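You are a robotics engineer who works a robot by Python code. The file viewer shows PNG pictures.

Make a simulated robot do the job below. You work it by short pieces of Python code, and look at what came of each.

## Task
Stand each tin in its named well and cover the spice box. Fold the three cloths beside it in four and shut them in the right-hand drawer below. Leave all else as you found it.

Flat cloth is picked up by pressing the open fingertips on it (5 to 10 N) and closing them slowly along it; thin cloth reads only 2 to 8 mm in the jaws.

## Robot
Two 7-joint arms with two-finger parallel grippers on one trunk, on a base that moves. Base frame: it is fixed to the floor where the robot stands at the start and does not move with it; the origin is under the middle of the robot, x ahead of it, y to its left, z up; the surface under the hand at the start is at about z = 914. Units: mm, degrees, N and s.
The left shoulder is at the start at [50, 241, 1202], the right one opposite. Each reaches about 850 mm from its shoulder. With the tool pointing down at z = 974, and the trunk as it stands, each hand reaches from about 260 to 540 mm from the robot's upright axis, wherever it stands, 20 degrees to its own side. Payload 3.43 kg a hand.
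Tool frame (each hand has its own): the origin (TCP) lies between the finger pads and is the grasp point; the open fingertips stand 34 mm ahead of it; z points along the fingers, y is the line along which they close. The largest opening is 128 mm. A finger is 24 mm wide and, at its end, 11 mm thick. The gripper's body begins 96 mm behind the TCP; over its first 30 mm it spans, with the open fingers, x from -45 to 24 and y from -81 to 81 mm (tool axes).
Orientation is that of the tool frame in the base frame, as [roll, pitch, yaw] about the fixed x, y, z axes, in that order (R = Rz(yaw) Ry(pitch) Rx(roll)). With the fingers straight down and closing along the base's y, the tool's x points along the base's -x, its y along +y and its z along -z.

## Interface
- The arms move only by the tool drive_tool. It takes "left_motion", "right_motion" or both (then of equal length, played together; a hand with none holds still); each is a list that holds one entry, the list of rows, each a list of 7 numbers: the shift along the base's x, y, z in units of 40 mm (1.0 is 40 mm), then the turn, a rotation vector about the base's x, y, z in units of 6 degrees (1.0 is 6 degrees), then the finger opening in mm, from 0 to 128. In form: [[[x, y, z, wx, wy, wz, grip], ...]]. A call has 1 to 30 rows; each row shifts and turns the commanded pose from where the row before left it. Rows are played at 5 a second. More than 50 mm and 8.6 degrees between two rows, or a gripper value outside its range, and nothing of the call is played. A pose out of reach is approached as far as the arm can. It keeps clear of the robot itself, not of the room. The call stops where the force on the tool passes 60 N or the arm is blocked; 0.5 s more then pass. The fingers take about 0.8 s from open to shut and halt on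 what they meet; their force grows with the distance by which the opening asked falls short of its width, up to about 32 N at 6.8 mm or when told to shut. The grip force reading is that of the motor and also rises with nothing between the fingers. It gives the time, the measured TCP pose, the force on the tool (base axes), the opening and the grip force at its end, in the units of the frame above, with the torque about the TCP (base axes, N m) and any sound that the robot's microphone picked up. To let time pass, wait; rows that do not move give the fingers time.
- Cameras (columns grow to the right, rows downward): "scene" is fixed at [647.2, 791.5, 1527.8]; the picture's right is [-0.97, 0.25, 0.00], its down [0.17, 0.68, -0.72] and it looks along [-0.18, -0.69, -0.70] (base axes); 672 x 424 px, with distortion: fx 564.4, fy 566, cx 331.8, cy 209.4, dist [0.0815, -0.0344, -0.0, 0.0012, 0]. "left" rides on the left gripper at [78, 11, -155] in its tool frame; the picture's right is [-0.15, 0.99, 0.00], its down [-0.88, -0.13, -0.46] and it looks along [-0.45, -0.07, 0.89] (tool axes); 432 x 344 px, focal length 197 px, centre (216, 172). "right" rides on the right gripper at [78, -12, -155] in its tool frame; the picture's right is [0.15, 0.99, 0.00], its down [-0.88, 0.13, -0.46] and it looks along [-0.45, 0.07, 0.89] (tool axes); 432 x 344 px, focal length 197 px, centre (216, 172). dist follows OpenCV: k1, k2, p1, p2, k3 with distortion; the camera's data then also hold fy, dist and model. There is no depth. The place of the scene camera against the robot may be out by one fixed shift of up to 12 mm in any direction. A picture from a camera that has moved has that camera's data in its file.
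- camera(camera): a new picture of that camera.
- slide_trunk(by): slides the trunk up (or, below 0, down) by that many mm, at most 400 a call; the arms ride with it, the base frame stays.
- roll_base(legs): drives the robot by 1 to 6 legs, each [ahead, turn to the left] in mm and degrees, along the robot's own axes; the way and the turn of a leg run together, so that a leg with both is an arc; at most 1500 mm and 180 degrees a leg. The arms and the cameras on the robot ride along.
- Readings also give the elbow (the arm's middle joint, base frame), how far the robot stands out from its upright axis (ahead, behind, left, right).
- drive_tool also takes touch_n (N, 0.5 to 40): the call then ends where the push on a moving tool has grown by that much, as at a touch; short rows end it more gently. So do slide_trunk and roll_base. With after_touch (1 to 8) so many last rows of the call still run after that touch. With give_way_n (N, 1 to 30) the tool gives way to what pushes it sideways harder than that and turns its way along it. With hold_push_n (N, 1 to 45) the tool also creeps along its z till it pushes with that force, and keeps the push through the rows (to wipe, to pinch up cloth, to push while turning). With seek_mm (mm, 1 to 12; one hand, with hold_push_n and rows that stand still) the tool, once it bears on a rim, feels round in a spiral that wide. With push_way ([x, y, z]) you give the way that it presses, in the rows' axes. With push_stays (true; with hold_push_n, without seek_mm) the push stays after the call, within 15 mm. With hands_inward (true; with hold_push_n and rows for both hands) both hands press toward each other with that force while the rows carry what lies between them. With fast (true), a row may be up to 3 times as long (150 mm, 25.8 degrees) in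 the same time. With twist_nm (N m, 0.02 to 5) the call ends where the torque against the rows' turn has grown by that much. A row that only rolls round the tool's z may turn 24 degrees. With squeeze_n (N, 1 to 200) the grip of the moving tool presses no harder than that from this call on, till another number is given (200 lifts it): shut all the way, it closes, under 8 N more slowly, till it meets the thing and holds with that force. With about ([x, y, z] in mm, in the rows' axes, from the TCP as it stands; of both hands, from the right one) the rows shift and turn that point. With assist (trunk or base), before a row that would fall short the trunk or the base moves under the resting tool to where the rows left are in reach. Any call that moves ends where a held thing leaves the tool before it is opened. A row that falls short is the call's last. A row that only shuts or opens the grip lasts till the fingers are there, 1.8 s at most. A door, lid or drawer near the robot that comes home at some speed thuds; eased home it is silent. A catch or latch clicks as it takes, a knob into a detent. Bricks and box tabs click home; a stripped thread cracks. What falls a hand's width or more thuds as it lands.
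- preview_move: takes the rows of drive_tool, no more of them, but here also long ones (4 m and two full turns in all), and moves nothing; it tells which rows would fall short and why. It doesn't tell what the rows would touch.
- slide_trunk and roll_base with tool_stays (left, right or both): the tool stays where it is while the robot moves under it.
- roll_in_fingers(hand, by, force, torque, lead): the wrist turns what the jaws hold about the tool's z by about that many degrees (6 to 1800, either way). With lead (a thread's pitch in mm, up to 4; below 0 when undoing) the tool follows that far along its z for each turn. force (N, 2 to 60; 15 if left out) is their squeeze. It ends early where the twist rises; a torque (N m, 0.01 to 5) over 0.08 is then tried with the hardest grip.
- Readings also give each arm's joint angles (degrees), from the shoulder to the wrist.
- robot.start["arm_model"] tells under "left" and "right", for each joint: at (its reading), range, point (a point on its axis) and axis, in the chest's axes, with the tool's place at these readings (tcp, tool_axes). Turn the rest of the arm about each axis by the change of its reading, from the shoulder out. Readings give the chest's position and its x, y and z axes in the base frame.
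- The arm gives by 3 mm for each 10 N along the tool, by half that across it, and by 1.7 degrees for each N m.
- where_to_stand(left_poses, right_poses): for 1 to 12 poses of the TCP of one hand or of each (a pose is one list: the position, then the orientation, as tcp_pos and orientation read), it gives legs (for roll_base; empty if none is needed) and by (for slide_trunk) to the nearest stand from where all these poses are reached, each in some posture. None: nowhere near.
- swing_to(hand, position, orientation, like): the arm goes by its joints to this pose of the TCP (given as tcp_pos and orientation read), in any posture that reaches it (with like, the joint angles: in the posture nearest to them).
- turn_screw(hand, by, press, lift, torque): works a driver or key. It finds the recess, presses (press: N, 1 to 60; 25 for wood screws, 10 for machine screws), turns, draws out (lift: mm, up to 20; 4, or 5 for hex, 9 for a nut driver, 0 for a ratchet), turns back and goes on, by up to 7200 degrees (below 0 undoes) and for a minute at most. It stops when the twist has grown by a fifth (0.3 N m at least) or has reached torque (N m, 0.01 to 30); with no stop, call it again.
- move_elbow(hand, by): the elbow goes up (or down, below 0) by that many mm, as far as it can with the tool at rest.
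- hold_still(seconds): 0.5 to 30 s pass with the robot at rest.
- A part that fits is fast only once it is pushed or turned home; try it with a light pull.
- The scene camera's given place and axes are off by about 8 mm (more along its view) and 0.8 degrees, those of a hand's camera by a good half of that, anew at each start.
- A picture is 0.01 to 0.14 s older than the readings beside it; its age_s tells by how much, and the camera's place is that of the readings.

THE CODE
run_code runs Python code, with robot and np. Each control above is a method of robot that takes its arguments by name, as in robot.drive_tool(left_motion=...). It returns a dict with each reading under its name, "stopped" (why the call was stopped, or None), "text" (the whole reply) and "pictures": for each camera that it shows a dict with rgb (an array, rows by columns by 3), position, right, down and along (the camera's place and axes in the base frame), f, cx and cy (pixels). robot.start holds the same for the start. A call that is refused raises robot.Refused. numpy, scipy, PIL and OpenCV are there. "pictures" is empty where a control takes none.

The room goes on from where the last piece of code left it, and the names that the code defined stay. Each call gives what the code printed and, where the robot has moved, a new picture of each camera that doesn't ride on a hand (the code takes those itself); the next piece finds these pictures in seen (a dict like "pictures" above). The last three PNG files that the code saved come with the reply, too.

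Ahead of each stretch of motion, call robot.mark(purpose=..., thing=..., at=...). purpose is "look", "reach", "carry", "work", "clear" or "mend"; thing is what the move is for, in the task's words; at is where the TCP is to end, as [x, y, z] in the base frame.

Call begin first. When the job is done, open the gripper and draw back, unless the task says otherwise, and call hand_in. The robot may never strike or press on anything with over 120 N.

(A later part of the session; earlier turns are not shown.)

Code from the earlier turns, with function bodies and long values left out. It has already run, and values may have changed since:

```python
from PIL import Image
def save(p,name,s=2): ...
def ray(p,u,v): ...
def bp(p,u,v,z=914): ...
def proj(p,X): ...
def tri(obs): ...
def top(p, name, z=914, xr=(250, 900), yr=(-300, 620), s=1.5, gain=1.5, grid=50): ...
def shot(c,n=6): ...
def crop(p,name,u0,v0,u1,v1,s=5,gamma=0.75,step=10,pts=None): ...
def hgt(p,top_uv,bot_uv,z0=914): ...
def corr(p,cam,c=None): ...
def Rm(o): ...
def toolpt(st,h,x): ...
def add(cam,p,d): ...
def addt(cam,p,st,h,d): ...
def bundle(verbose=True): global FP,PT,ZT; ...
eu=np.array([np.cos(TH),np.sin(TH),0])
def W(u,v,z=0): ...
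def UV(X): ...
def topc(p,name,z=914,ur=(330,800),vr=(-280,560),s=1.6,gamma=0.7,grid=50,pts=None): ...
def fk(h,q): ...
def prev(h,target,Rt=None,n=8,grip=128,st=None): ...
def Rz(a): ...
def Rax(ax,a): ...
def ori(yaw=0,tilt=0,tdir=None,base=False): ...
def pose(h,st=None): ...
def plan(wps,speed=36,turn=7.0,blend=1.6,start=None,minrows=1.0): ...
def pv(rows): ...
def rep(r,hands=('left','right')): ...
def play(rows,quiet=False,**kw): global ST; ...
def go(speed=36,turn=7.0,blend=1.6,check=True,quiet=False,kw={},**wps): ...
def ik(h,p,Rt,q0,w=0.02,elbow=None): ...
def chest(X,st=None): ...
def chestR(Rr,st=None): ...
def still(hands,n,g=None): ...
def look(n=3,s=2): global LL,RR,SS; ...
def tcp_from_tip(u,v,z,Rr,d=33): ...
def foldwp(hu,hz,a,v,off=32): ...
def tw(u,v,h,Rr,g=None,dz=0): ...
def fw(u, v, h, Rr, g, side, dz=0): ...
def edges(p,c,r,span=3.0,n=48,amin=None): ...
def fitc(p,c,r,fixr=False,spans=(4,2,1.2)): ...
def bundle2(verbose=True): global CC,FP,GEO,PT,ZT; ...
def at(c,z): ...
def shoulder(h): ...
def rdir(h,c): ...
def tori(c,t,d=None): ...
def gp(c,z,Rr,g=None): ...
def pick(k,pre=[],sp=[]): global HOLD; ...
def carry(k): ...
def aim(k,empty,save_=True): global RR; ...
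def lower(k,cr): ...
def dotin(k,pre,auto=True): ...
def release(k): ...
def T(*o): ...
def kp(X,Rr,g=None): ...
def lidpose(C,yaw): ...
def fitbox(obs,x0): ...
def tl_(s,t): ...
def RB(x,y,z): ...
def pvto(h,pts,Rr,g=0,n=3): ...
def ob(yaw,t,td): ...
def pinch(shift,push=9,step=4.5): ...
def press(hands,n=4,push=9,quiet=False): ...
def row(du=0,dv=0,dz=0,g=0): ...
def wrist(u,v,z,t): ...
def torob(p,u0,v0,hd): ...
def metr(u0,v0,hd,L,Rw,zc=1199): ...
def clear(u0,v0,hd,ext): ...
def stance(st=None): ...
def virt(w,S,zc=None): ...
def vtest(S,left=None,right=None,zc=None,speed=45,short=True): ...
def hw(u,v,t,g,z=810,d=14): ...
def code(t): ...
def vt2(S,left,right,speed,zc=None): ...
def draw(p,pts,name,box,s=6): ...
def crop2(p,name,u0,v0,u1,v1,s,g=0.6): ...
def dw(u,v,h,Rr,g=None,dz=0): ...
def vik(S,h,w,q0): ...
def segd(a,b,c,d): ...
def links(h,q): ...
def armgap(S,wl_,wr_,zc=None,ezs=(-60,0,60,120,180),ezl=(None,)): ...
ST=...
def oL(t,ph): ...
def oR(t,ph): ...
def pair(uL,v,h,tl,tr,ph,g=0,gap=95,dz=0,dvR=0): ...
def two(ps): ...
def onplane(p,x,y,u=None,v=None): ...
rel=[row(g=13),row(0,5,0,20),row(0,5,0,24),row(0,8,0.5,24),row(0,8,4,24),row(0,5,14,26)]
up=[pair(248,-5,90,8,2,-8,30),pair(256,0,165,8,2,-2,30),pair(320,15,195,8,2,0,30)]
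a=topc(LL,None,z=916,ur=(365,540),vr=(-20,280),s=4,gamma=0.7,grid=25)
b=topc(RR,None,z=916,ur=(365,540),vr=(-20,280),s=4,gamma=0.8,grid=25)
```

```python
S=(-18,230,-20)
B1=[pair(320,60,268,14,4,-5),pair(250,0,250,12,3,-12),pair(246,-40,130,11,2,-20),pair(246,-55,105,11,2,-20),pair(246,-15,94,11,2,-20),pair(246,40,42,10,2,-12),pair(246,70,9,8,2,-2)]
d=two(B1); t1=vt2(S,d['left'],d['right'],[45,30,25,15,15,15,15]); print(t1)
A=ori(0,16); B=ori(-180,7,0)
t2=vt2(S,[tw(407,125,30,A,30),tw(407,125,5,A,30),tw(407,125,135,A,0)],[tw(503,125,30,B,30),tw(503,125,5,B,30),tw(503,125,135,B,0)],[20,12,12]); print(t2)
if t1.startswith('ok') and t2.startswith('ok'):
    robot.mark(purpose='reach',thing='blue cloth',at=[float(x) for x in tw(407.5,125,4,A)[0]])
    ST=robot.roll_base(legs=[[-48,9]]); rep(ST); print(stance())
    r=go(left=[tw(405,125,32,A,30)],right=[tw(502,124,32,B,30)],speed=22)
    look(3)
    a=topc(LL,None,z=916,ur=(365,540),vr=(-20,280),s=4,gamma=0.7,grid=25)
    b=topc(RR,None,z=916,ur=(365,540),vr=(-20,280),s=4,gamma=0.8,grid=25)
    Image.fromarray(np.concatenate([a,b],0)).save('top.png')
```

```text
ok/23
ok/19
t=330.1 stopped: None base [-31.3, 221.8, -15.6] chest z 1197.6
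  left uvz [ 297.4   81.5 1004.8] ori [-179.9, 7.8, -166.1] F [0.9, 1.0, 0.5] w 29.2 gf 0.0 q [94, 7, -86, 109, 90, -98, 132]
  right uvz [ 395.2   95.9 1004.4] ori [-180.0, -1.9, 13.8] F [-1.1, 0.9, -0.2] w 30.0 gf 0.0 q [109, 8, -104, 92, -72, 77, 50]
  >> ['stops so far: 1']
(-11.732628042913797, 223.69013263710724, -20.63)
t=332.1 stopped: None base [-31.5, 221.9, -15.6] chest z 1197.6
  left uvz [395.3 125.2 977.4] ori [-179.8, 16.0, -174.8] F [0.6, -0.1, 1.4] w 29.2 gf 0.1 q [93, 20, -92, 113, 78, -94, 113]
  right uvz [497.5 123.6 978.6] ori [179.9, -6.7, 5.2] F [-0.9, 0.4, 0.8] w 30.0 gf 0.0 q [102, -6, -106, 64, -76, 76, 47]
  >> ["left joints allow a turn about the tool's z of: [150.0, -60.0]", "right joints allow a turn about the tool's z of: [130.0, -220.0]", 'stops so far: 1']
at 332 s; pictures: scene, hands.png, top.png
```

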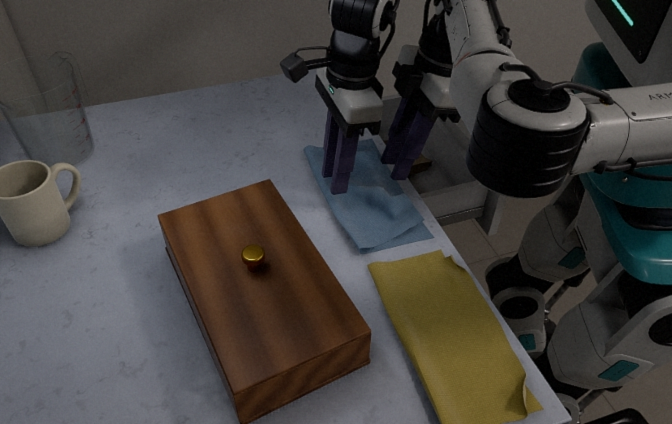

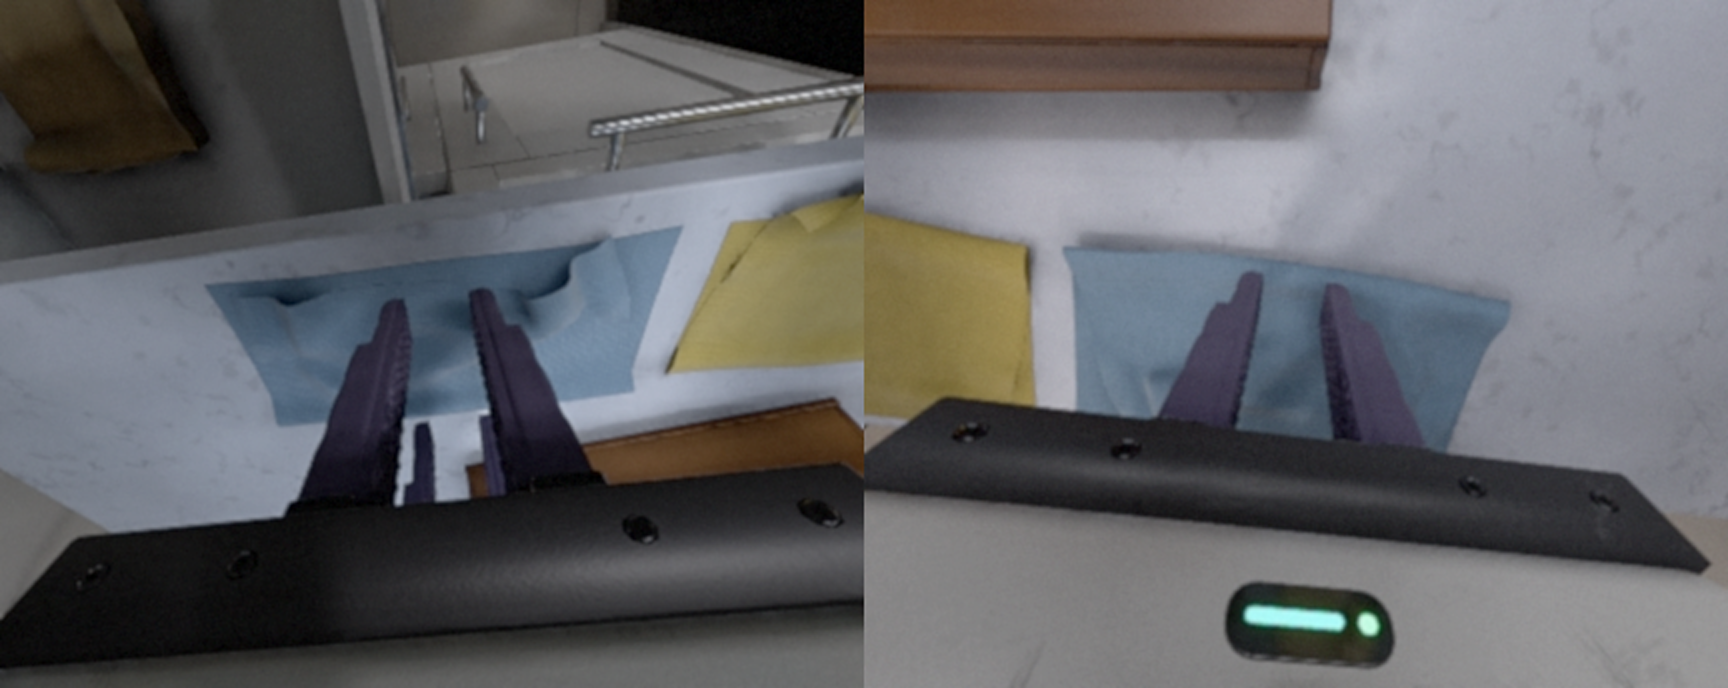

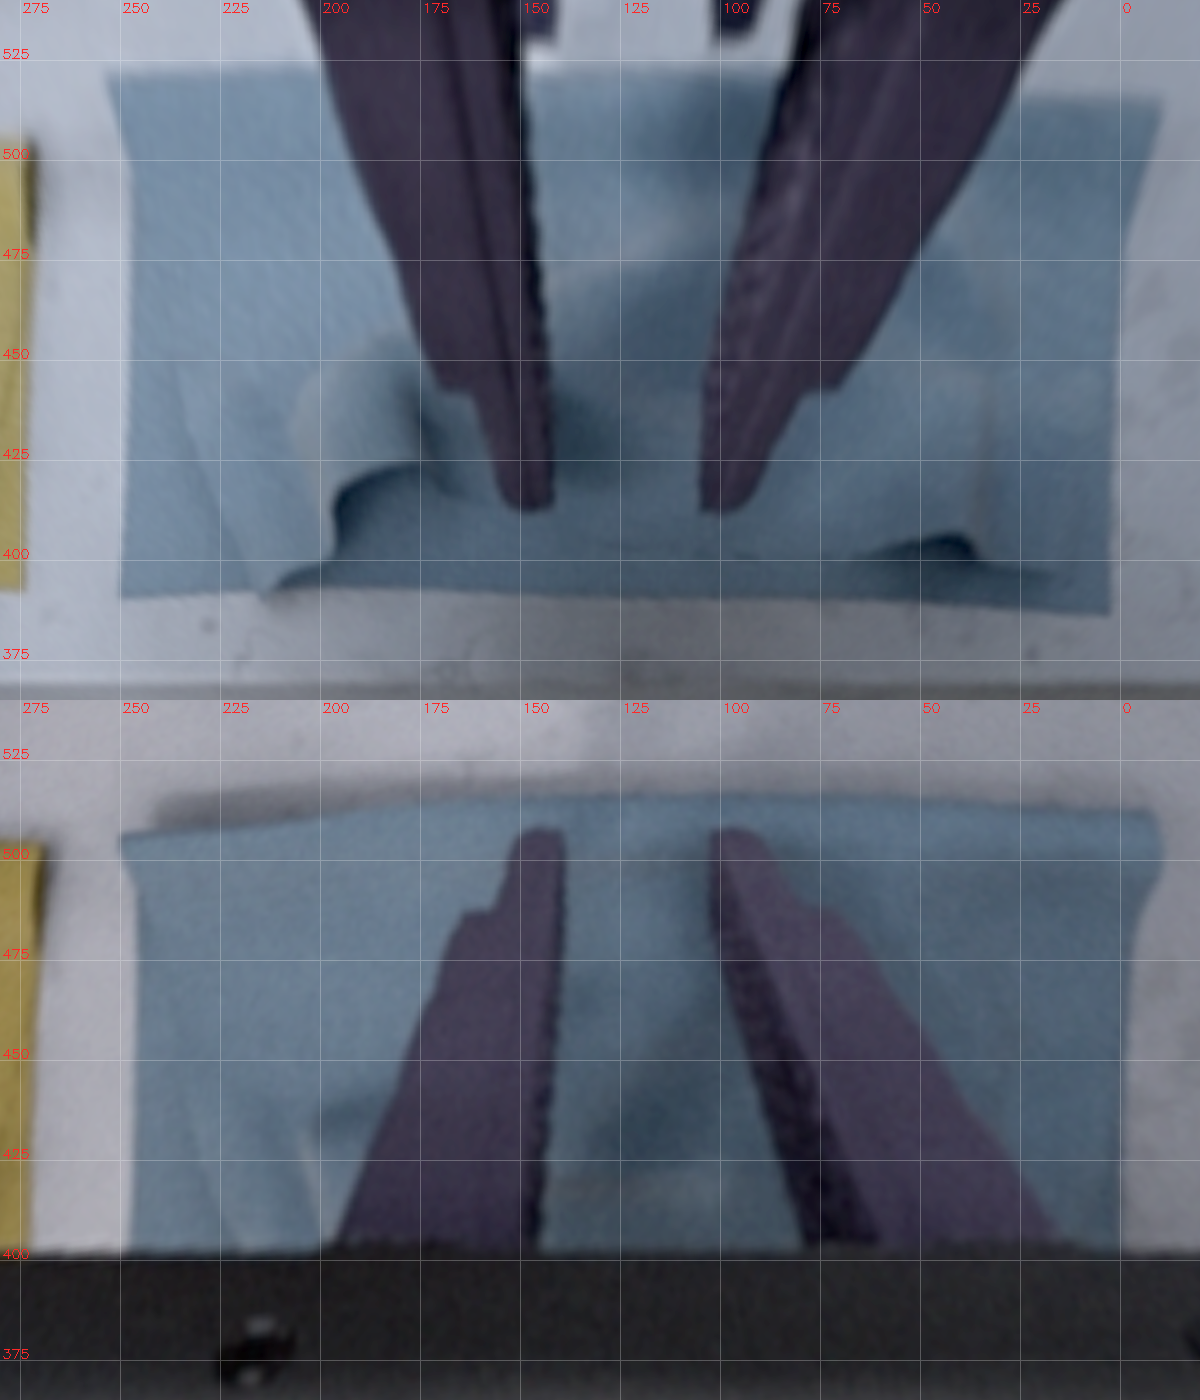

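```python
r=go(left=[tw(407.5,126,6.5,A,30)],right=[tw(504,123,5.5,B,30)],speed=10,blend=1.0,quiet=True)
robot.mark(purpose='work',thing='blue cloth',at=[float(x) for x in tw(407.5,126,135,A)[0]])
r=press(['left','right'],n=4)
look(2)
a=topc(LL,None,z=916,ur=(365,540),vr=(40,210),s=4,gamma=0.7,grid=25)
b=topc(RR,None,z=916,ur=(365,540),vr=(40,210),s=4,gamma=0.8,grid=25)
Image.fromarray(np.concatenate([a,b],1)).save('top.png')
```

```text
t=334.5 stopped: None base [-31.5, 221.9, -15.6] chest z 1197.8
  left uvz [398.4 125.8 950.7] ori [180.0, 16.3, -175.1] F [1.0, 2.9, 11.3] w 29.2 gf 0.1 q [90, 20, -94, 112, 74, -92, 113]
  right uvz [499.7 123.3 950.6] ori [-179.9, -7.4, 5.1] F [1.1, 0.2, 8.7] w 30.0 gf 0.0 q [100, -6, -108, 64, -78, 72, 47]
  >> ["left joints allow a turn about the tool's z of: [150.0, -70.0]", "right joints allow a turn about the tool's z of: [130.0, -220.0]", 'stops so far: 1']
at 335 s; pictures: scene, hands.png, top.png
```

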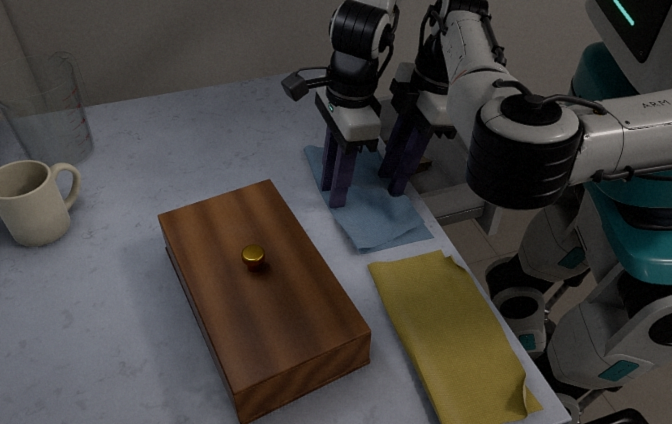

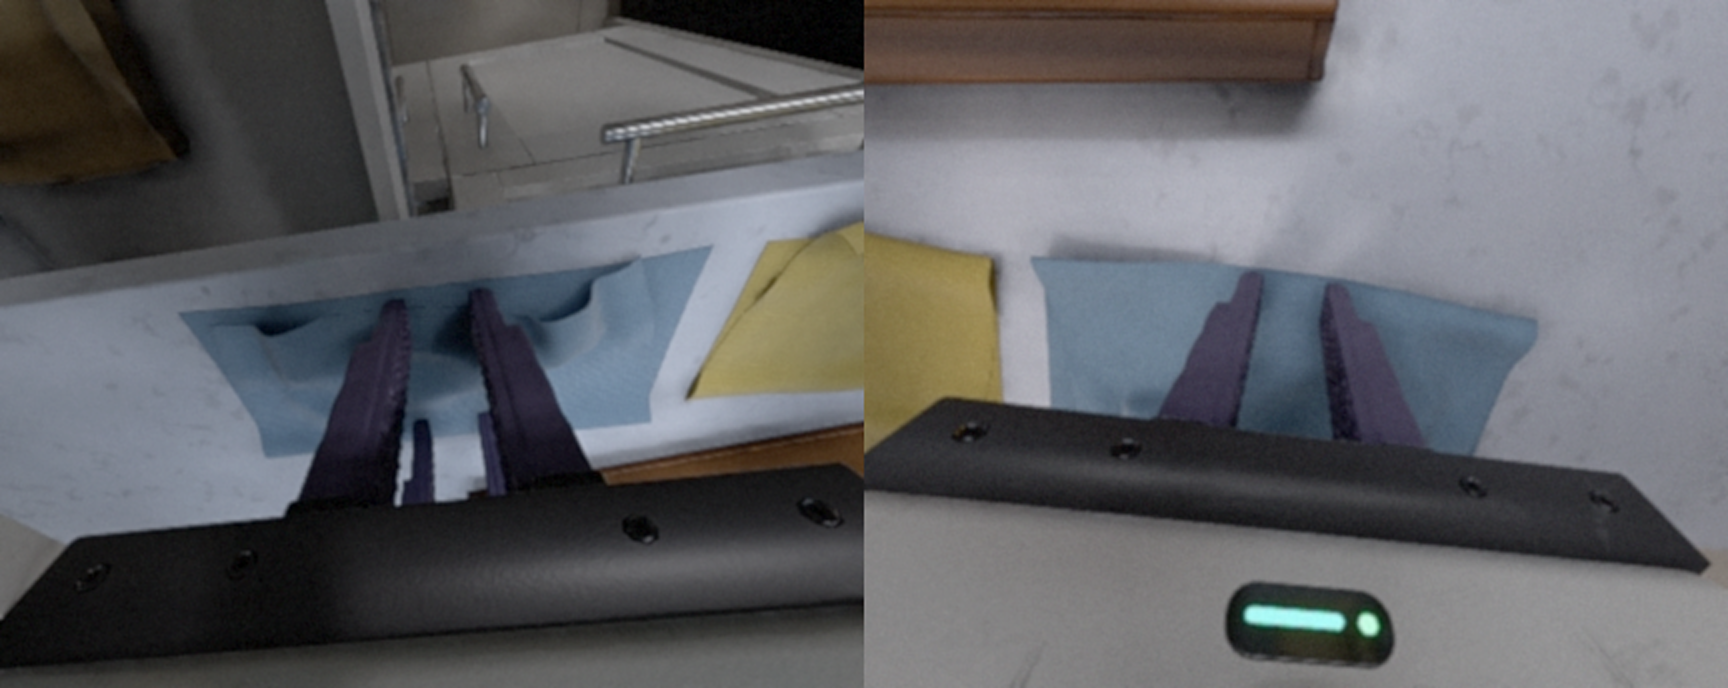

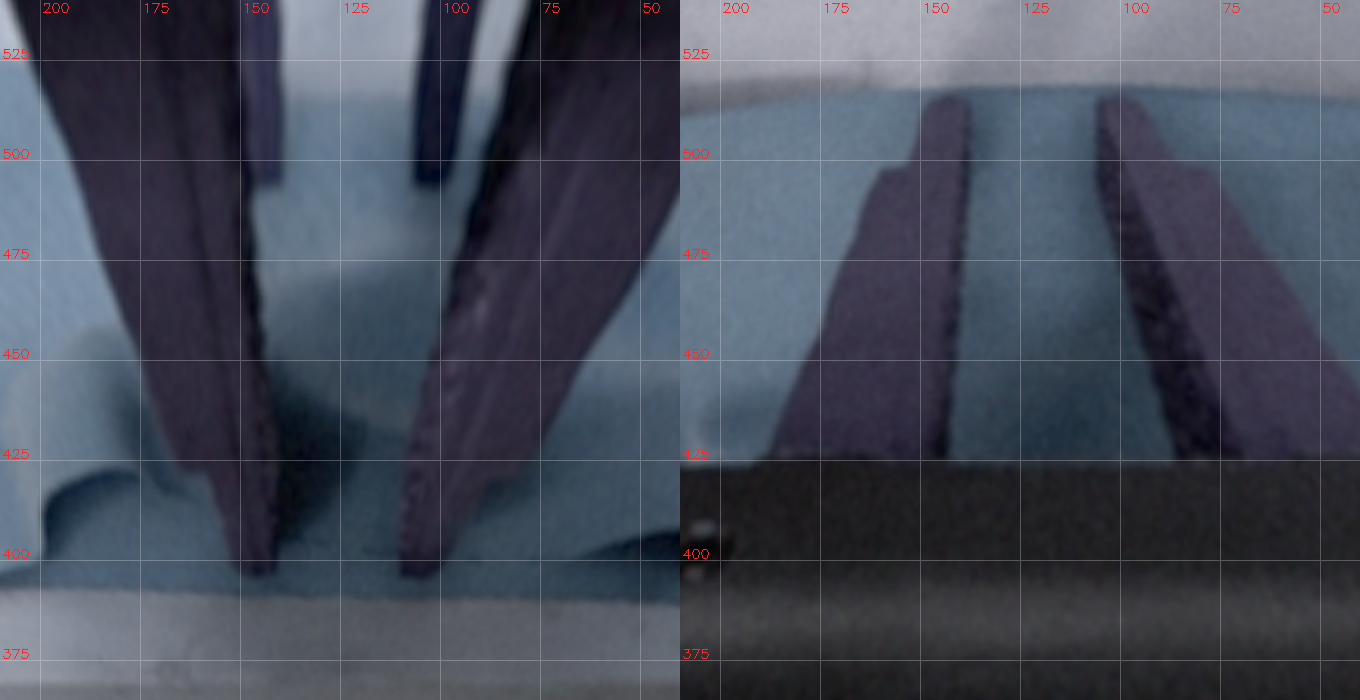

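```python
r=pinch({'left':1.0*eu,'right':-0.6*eu})
if min(r['left_width'],r['right_width'])>1.5 and max(r['left_width'],r['right_width'])<7:
    r=go(left=[tw(407.5,126,52,A,0,dz=4)],right=[tw(504,123,50,B,0,dz=4)],speed=13,blend=1.0)
look(2)
crop2(SS,'a.png',290,110,450,270,7,0.7)
```

```text
t=342.1 stopped: None base [-31.5, 221.9, -15.6] chest z 1197.7
  left uvz [398.8 125.1 950.8] ori [180.0, 16.0, -175.1] F [2.5, -0.4, 7.2] w 3.8 gf 8.2 q [90, 20, -94, 112, 74, -92, 112]
  right uvz [499.7 123.6 950.7] ori [-179.9, -7.6, 5.0] F [0.9, -0.5, 9.9] w 1.2 gf 32.5 q [100, -6, -108, 64, -78, 72, 48]
  >> ["left joints allow a turn about the tool's z of: [150.0, -70.0]", "right joints allow a turn about the tool's z of: [130.0, -220.0]", 'stops so far: 1']
at 342 s; pictures: scene, hands.png, a.png
```

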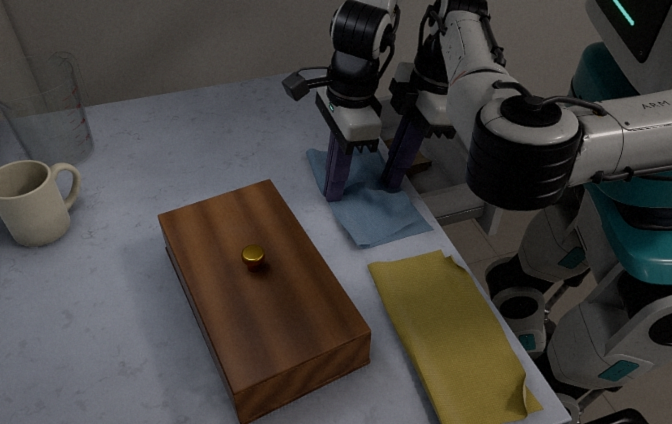

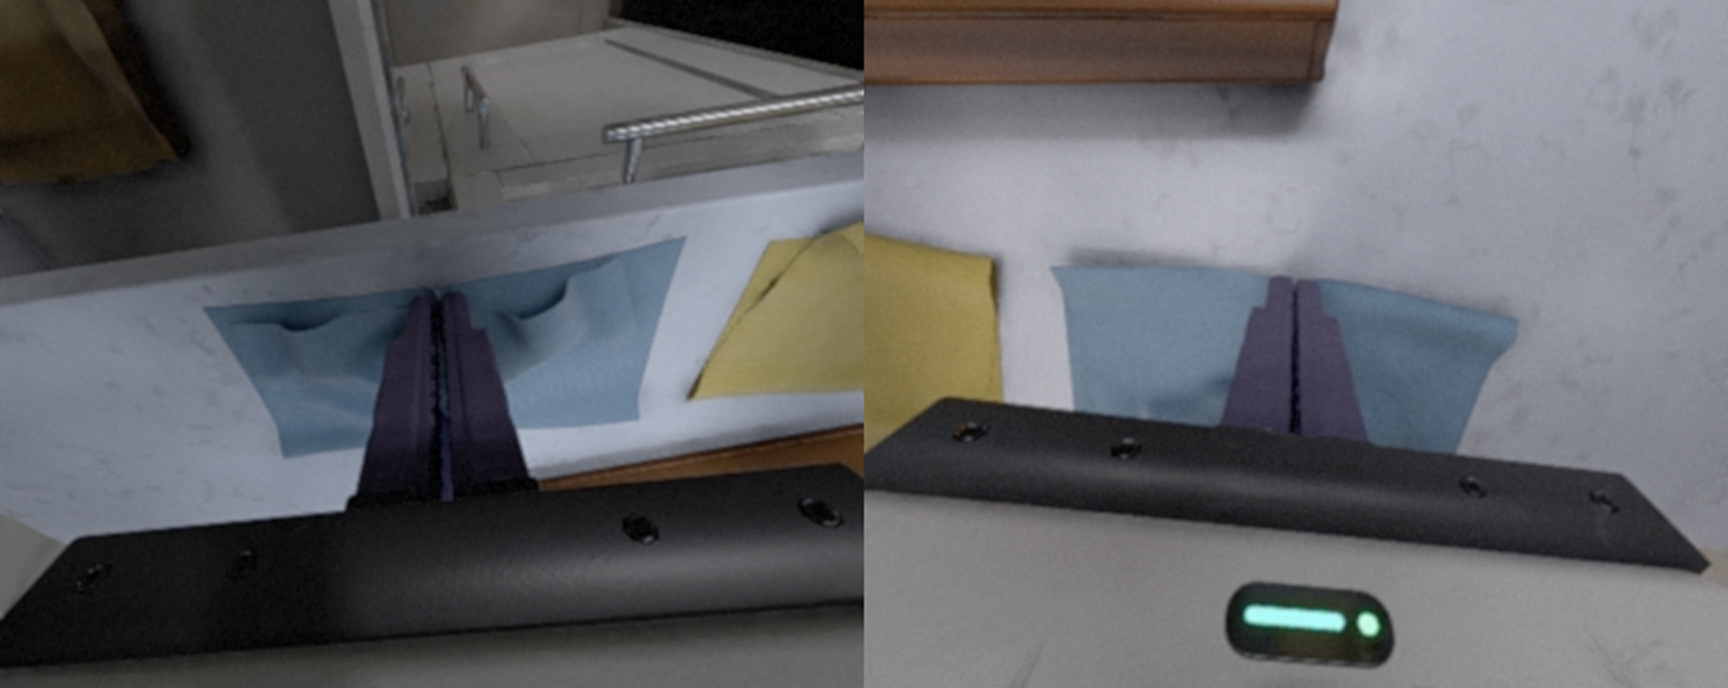

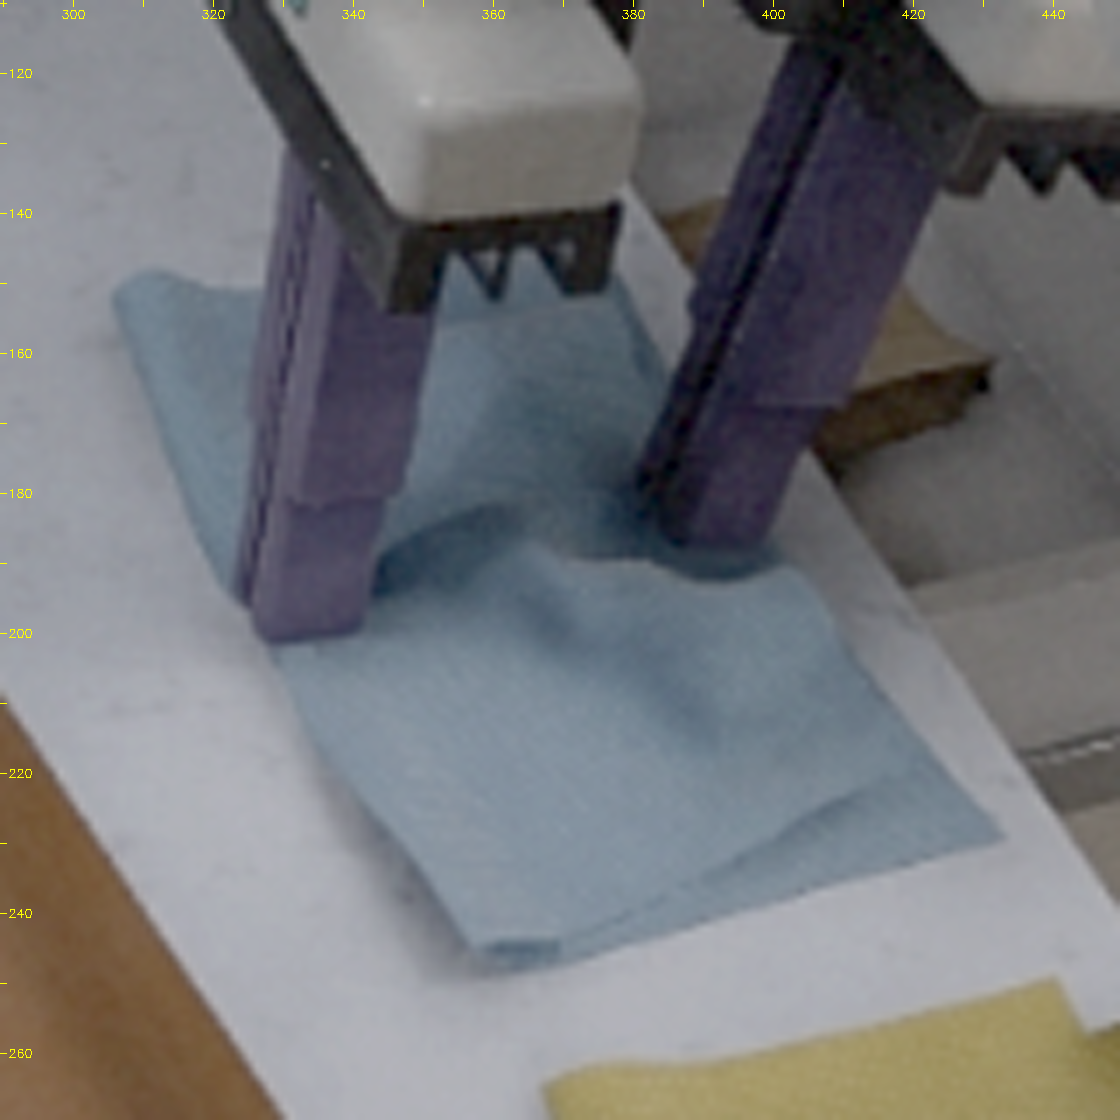

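```python
r=go(left=[tw(407.5,126,48,A,0,dz=4)],right=[tw(504,123,46,B,0,dz=4)],speed=11,blend=1.0)
look(2)
crop2(SS,'a.png',290,100,450,260,7,0.7)
```

```text
t=343.6 stopped: None base [-31.5, 221.9, -15.6] chest z 1197.6
  left uvz [398.8 126.1 994.6] ori [179.9, 15.9, -175.1] F [1.8, 1.3, -0.9] w 3.8 gf 8.0 q [94, 20, -90, 112, 80, -96, 111]
  right uvz [499.7 122.9 992.9] ori [179.8, -6.8, 5.0] F [0.4, 1.4, 0.8] w 1.2 gf 32.5 q [104, -6, -105, 63, -75, 77, 46]
  >> ["left joints allow a turn about the tool's z of: [150.0, -60.0]", "right joints allow a turn about the tool's z of: [130.0, -220.0]", 'stops so far: 1']
at 344 s; pictures: scene, hands.png, a.png
```

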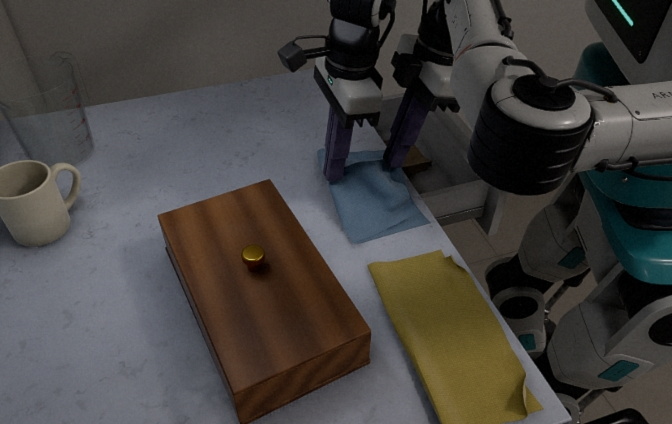

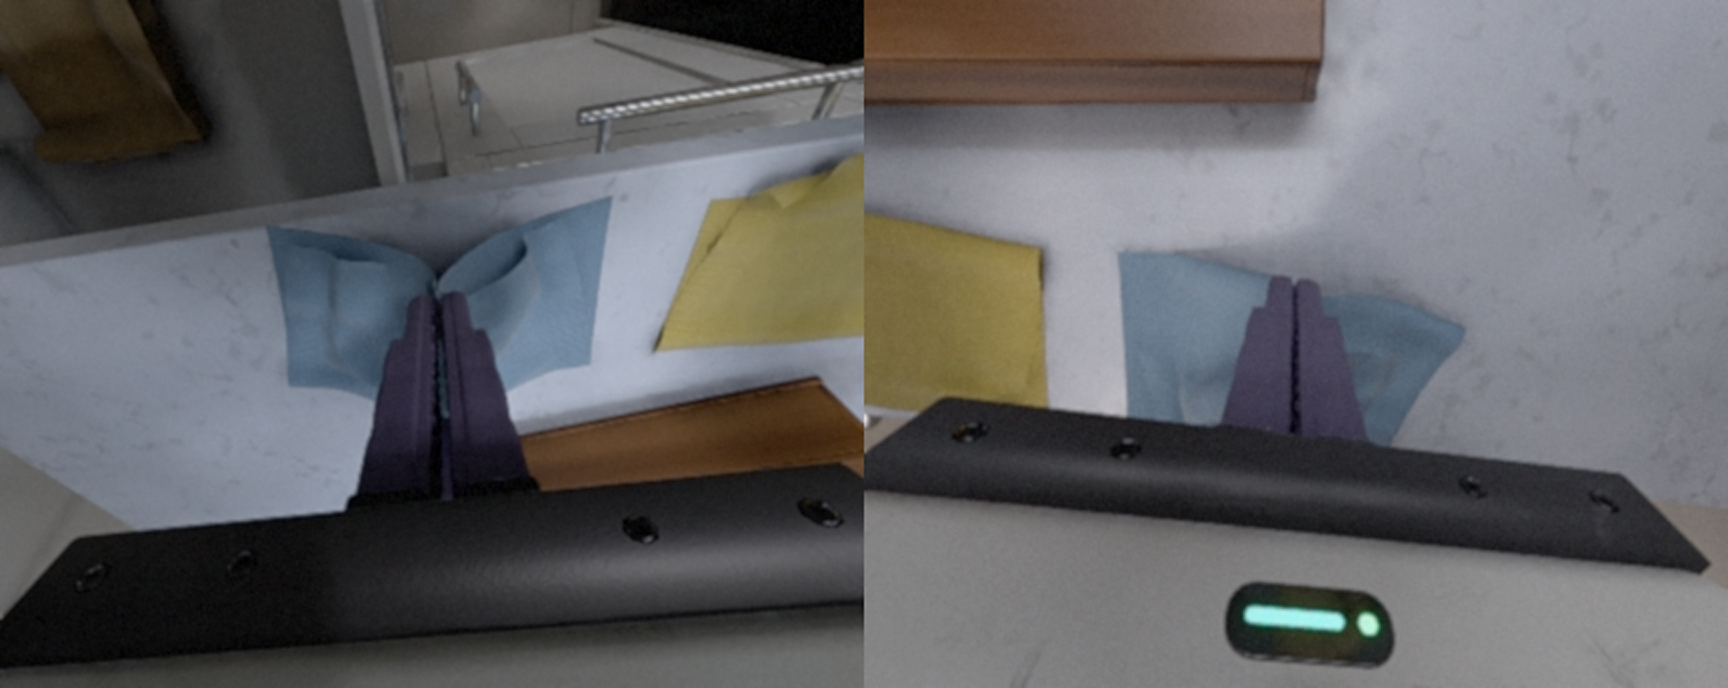

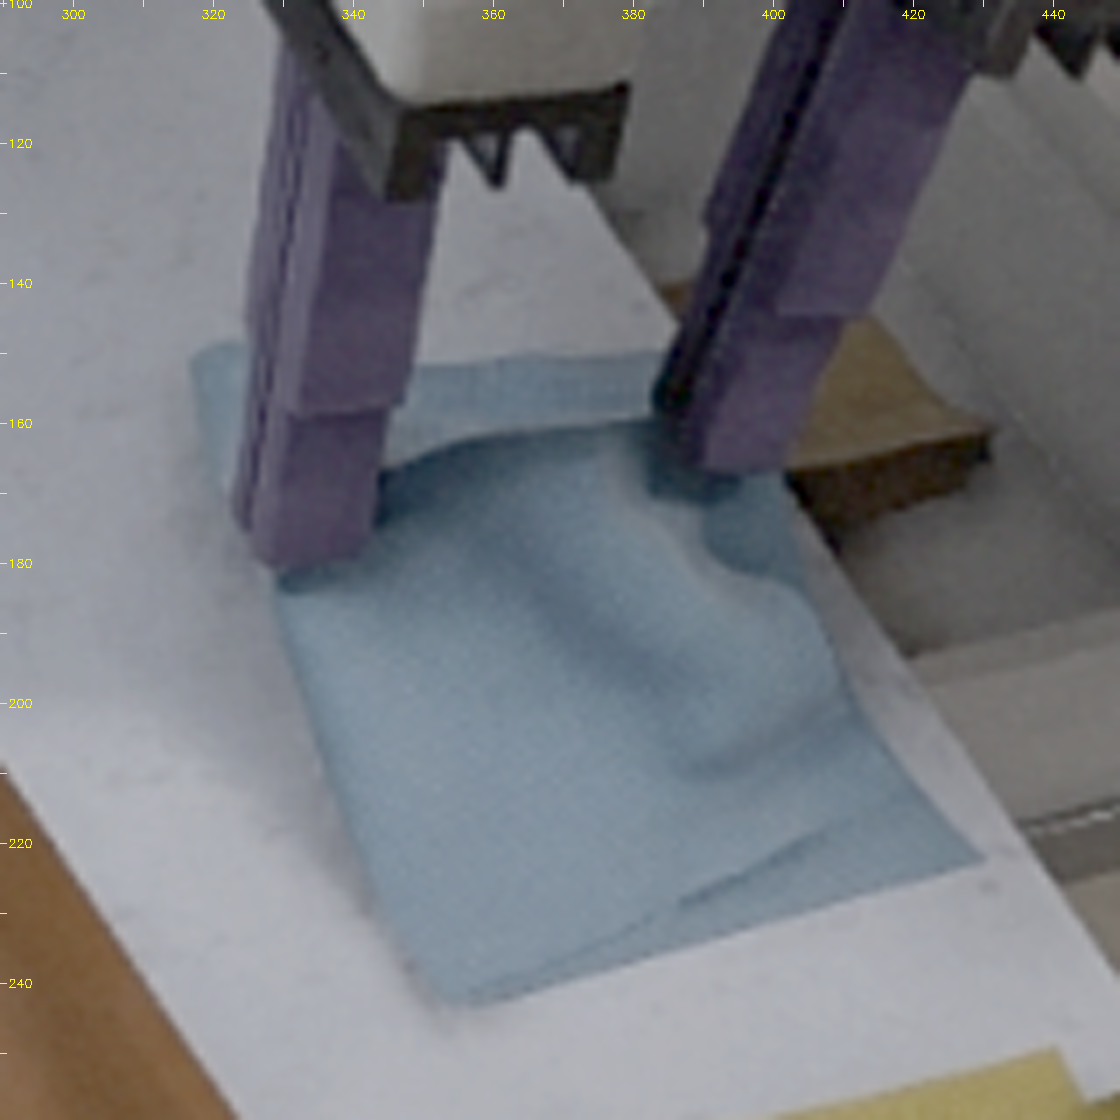

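```python
r=go(left=[tw(407.5,126,105,A,0),tw(398,122,136,A,0)],right=[tw(504,124,103,B,0),tw(494.5,121,134,B,0)],speed=13,blend=1.0)
look(3)
crop2(SS,'a.png',300,60,450,240,6,0.7); crop2(LL,'b.png',165,70,285,200,8,0.6)
```

```text
t=346.0 stopped: None base [-31.5, 221.9, -15.6] chest z 1197.5
  left uvz [ 389.1  122.5 1081.4] ori [179.8, 15.9, -175.1] F [3.1, 0.3, -0.8] w 3.8 gf 8.4 q [106, 19, -85, 109, 92, -100, 110]
  right uvz [ 490.5  121.  1080.4] ori [-179.7, -6.9, 5.0] F [1.3, 0.6, 0.7] w 1.2 gf 31.8 q [111, -5, -100, 62, -71, 85, 45]
  >> ["left joints allow a turn about the tool's z of: [150.0, -60.0]", "right joints allow a turn about the tool's z of: [130.0, -210.0]", 'stops so far: 1']
at 347 s; pictures: scene, hands.png, a.png, b.png
```

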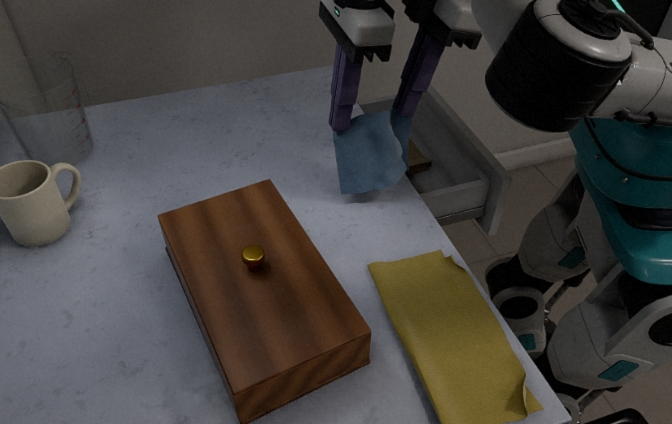

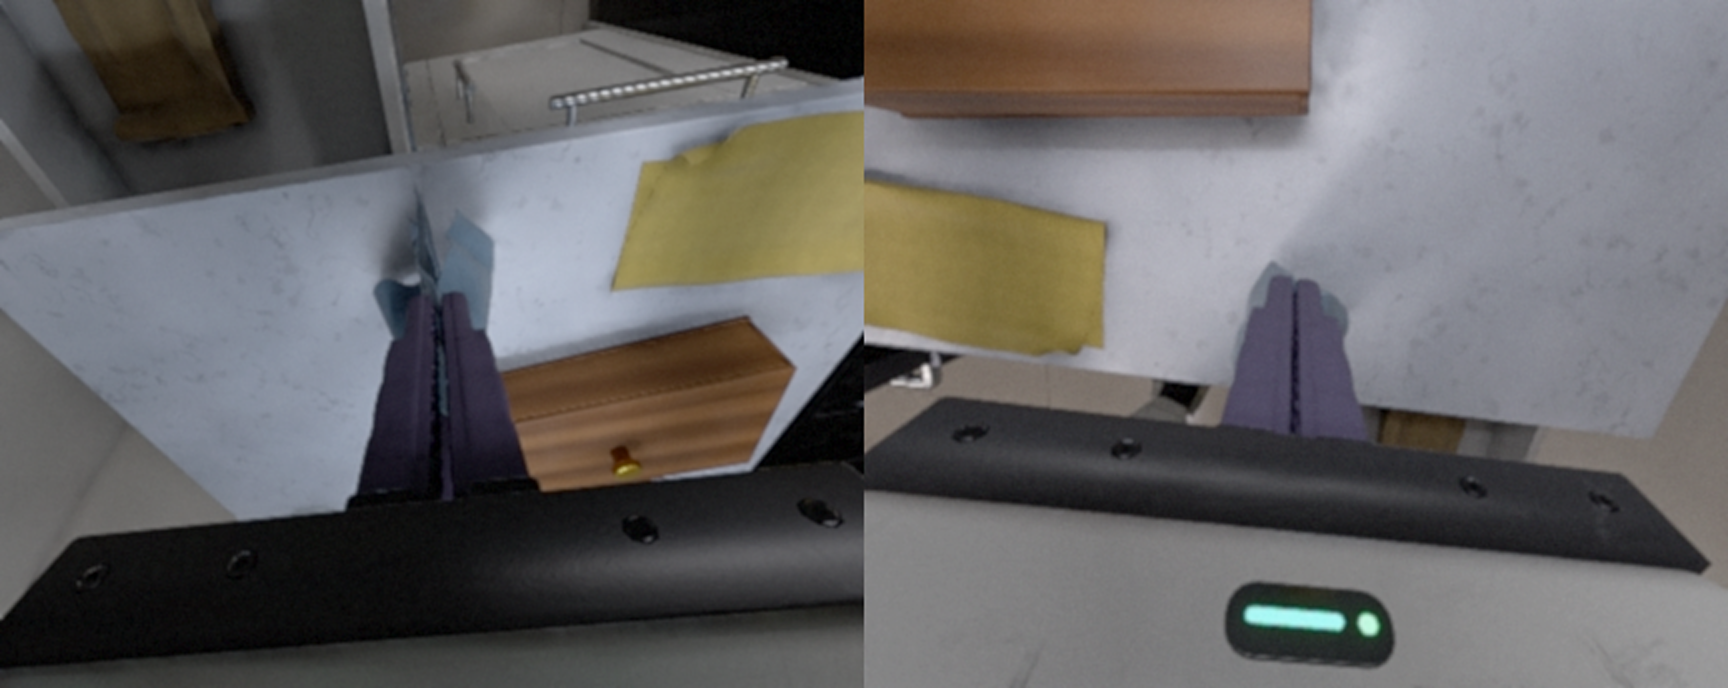

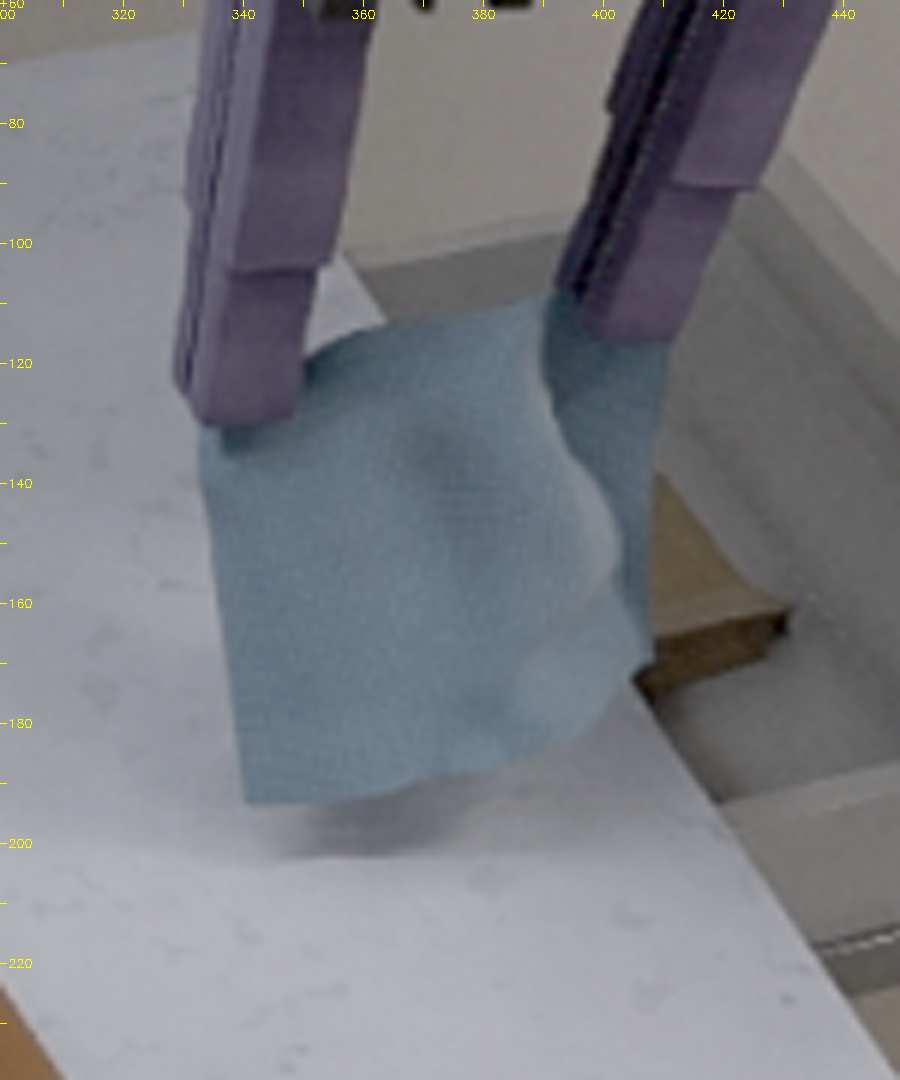

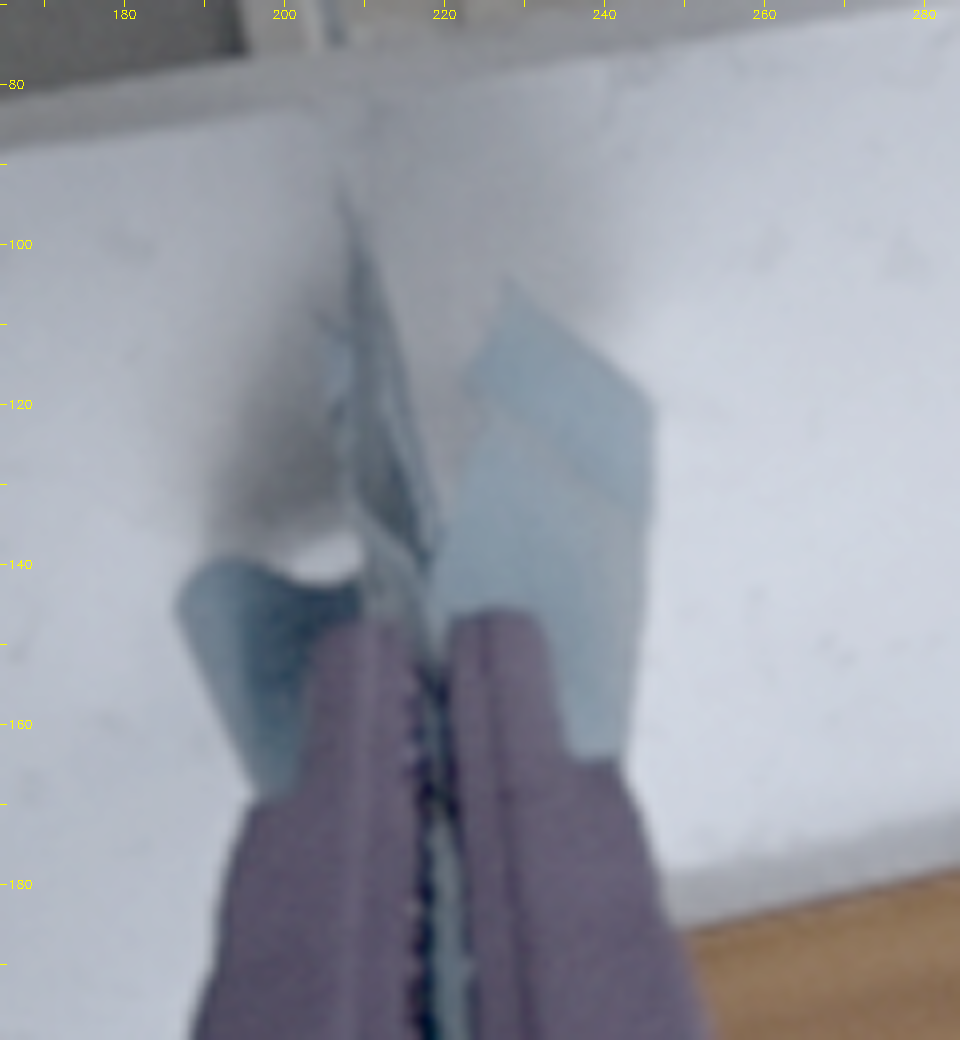

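```python
for a_,b_ in [((394,184),(246,120)),((405,172),(228,104)),((408,169),(207,92)),((340,193),(242,165))]:
    print(a_,b_,T((SS,*a_),(LL,*b_)))
print('right crease corner',T((LL,187,145),(RR,(1347-864)/2,318/2)),T((LL,187,145),(RR,(1342-864)/2,335/2)))
print('left crease corner',T((SS,340.3,193),(RR,(1272-864)/2,262/2)))
crop2(RR,'b.png',170,115,260,190,9,0.7)
```

```text
(394, 184) (246, 120) (array([418.3, 162.4, 950.7]), [0.8, 0.8])
(405, 172) (228, 104) (array([391. , 140.4, 949.5]), [0.1, 0.1])
(408, 169) (207, 92) (array([375.5, 116.5, 933.8]), [2.5, 2.5])
(340, 193) (242, 165) (array([501.8, 153.2, 949.7]), [0.2, 0.2])
right crease corner (array([457.8,  67.5, 932.3]), [0.3, 0.3]) (array([447.4,  71.4, 947.4]), [0.1, 0.1])
left crease corner (array([494.2, 134.2, 931.2]), [0.1, 0.1])
at 347 s; pictures: b.png
```

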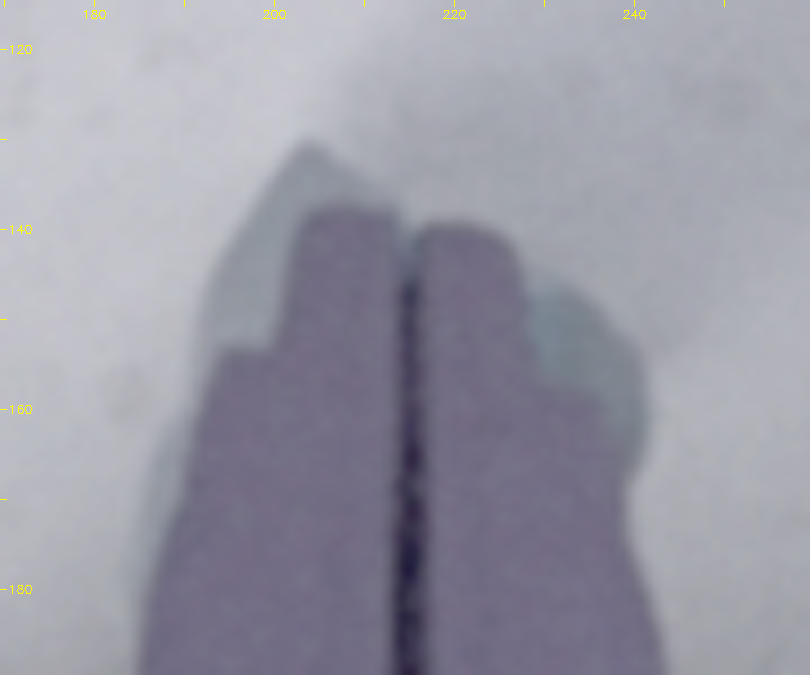

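```python
def layB(vend,ph,gap=96.5,hb=0):
    return [pair(320,150,272,14,5,0,gap=gap),pair(250,180,262,12,3,0,gap=gap),pair(247,185,150,10,2,0,gap=gap),
            pair(247,130,128,10,2,4,gap=gap),pair(247,75,92,10,2,8,gap=gap),pair(247,vend+35,38+hb,9,2,8,gap=gap),pair(247,vend,10+hb,8,2,ph,gap=gap)]
qL=ST['left_joint angles']; qR=ST['right_joint angles']
for S in [stance(),(-12,224,-26),(-12,224,-30)]:
  for ph in (3,8,14):
    P=layB(-18,ph); d=two(P+[pair(247,-42,14,8,2,ph,24,gap=96.5),pair(247,-44,100,8,2,0,24,gap=96.5)])
    print(np.round(S),ph,vt2(S,d['left'],d['right'],[35,35,30,25,25,20,15,15,25]))
P=layB(-18,6)
for p in P: print(armgap(stance(),*p,ezs=(0,60,120)),torob(UV(p[0][0]-p[0][1][:,2]*236),*stance()).round())
```

```text
[-12. 224. -21.] 3 left  4, 5, 21, 22 (row 4:  the robot's body; short by 6.0  /26
[-12. 224. -21.] 8 left  4, 5, 19, 20, 21, 22 (row 4:  the robot's body; short by 6.0  /26
[-12. 224. -21.] 14 left  4, 5, 18, 19, 20, 21, 22 (row 4:  the robot's body; short by 7.0  /26
[-12 224 -26] 3 left  5, 6 (row 5:  the robot's body; short by 29.0  | right  6, 7 (row 6:  the other arm; short by 27.0  /26
[-12 224 -26] 8 left  5, 6, 7, 8, 22 (row 5:  the robot's body; short by 29.0  | right  6 (row 6:  the other arm; short by 11.0  /26
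[-12 224 -26] 14 left  5, 6, 21, 22, 23 (row 5:  the robot's body; short by 26.0  /27
[-12 224 -30] 3 left  5, 6 (row 5:  the robot's body; short by 7.0  | right  6 (row 6:  the other arm; short by 13.0  /27
[-12 224 -30] 8 left  5, 6 (row 5:  the robot's body; short by 9.0  | right  6, 7 (row 6:  the other arm; short by 13.0  /27
[-12 224 -30] 14 left  5, 6, 23 (row 5:  the robot's body; short by 10.0  | right  6, 7 (row 6:  the other arm; short by 13.0  /27
1:112 60:115 120:114  yL=25 j2L=18 [276.  25.]
0:97 60:97 120:97  yL=32 j2L=15 [208.  32.]
0:88 60:88 119:88  yL=39 j2L=15 [212.  38.]
0:95 60:95 119:95  yL=-30 j2L=4 [238. -30.]
0:106 59:106 119:106  yL=-99 j2L=-7 [264. -99.]
0:108 59:109 118:108  yL=-152 j2L=-16 [ 289. -152.]
0:103 59:106 92:107  yL=-174 j2L=-20 [ 302. -174.]
at 347 s; pictures: scene
```

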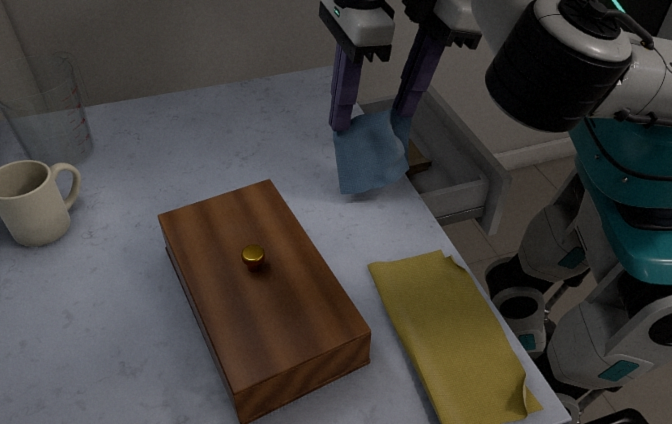

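```python
gp=96.5
P1=[pair(320,120,272,13,5,3,gap=gp),pair(254,122,262,9,2,6,gap=gp),pair(249,172,198,9,2,6,gap=gp),pair(247,182,148,9,2,4,gap=gp)]
P2=[pair(247,130,128,9,2,4,gap=gp),pair(247,75,92,9,2,8,gap=gp),pair(247,17,38,9,2,8,gap=gp),pair(247,-18,10,8,2,3,gap=gp)]
P3=[pair(247,-42,14,8,2,-4,24,gap=gp),pair(247,-40,100,8,2,-4,24,gap=gp)]
print(pv(plan(two(P1),speed=24,turn=5)))
print(pv(plan(two(P1+P2+P3),speed=[35,35,30,25,25,25,20,15,15,25],turn=5)))
```

```text
left hand would fall short: row 10, 11, 12, 13, 14 (row 10: the arm would meet the robot's body; short by 4.0 mm and 0.0 degrees; the last pose is in reach with the trunk moved by -200.0 mm; with assist the robot looks for a place from which the rows are in reach)
left hand would fall short: row 7, 8, 9, 18, 19, 20 (row 7: the arm would meet the robot's body; short by 5.0 mm and 0.0 degrees; another posture of the arm reaches the last pose; with assist the robot looks for a place from which the rows are in reach)
at 347 s; pictures: scene
```

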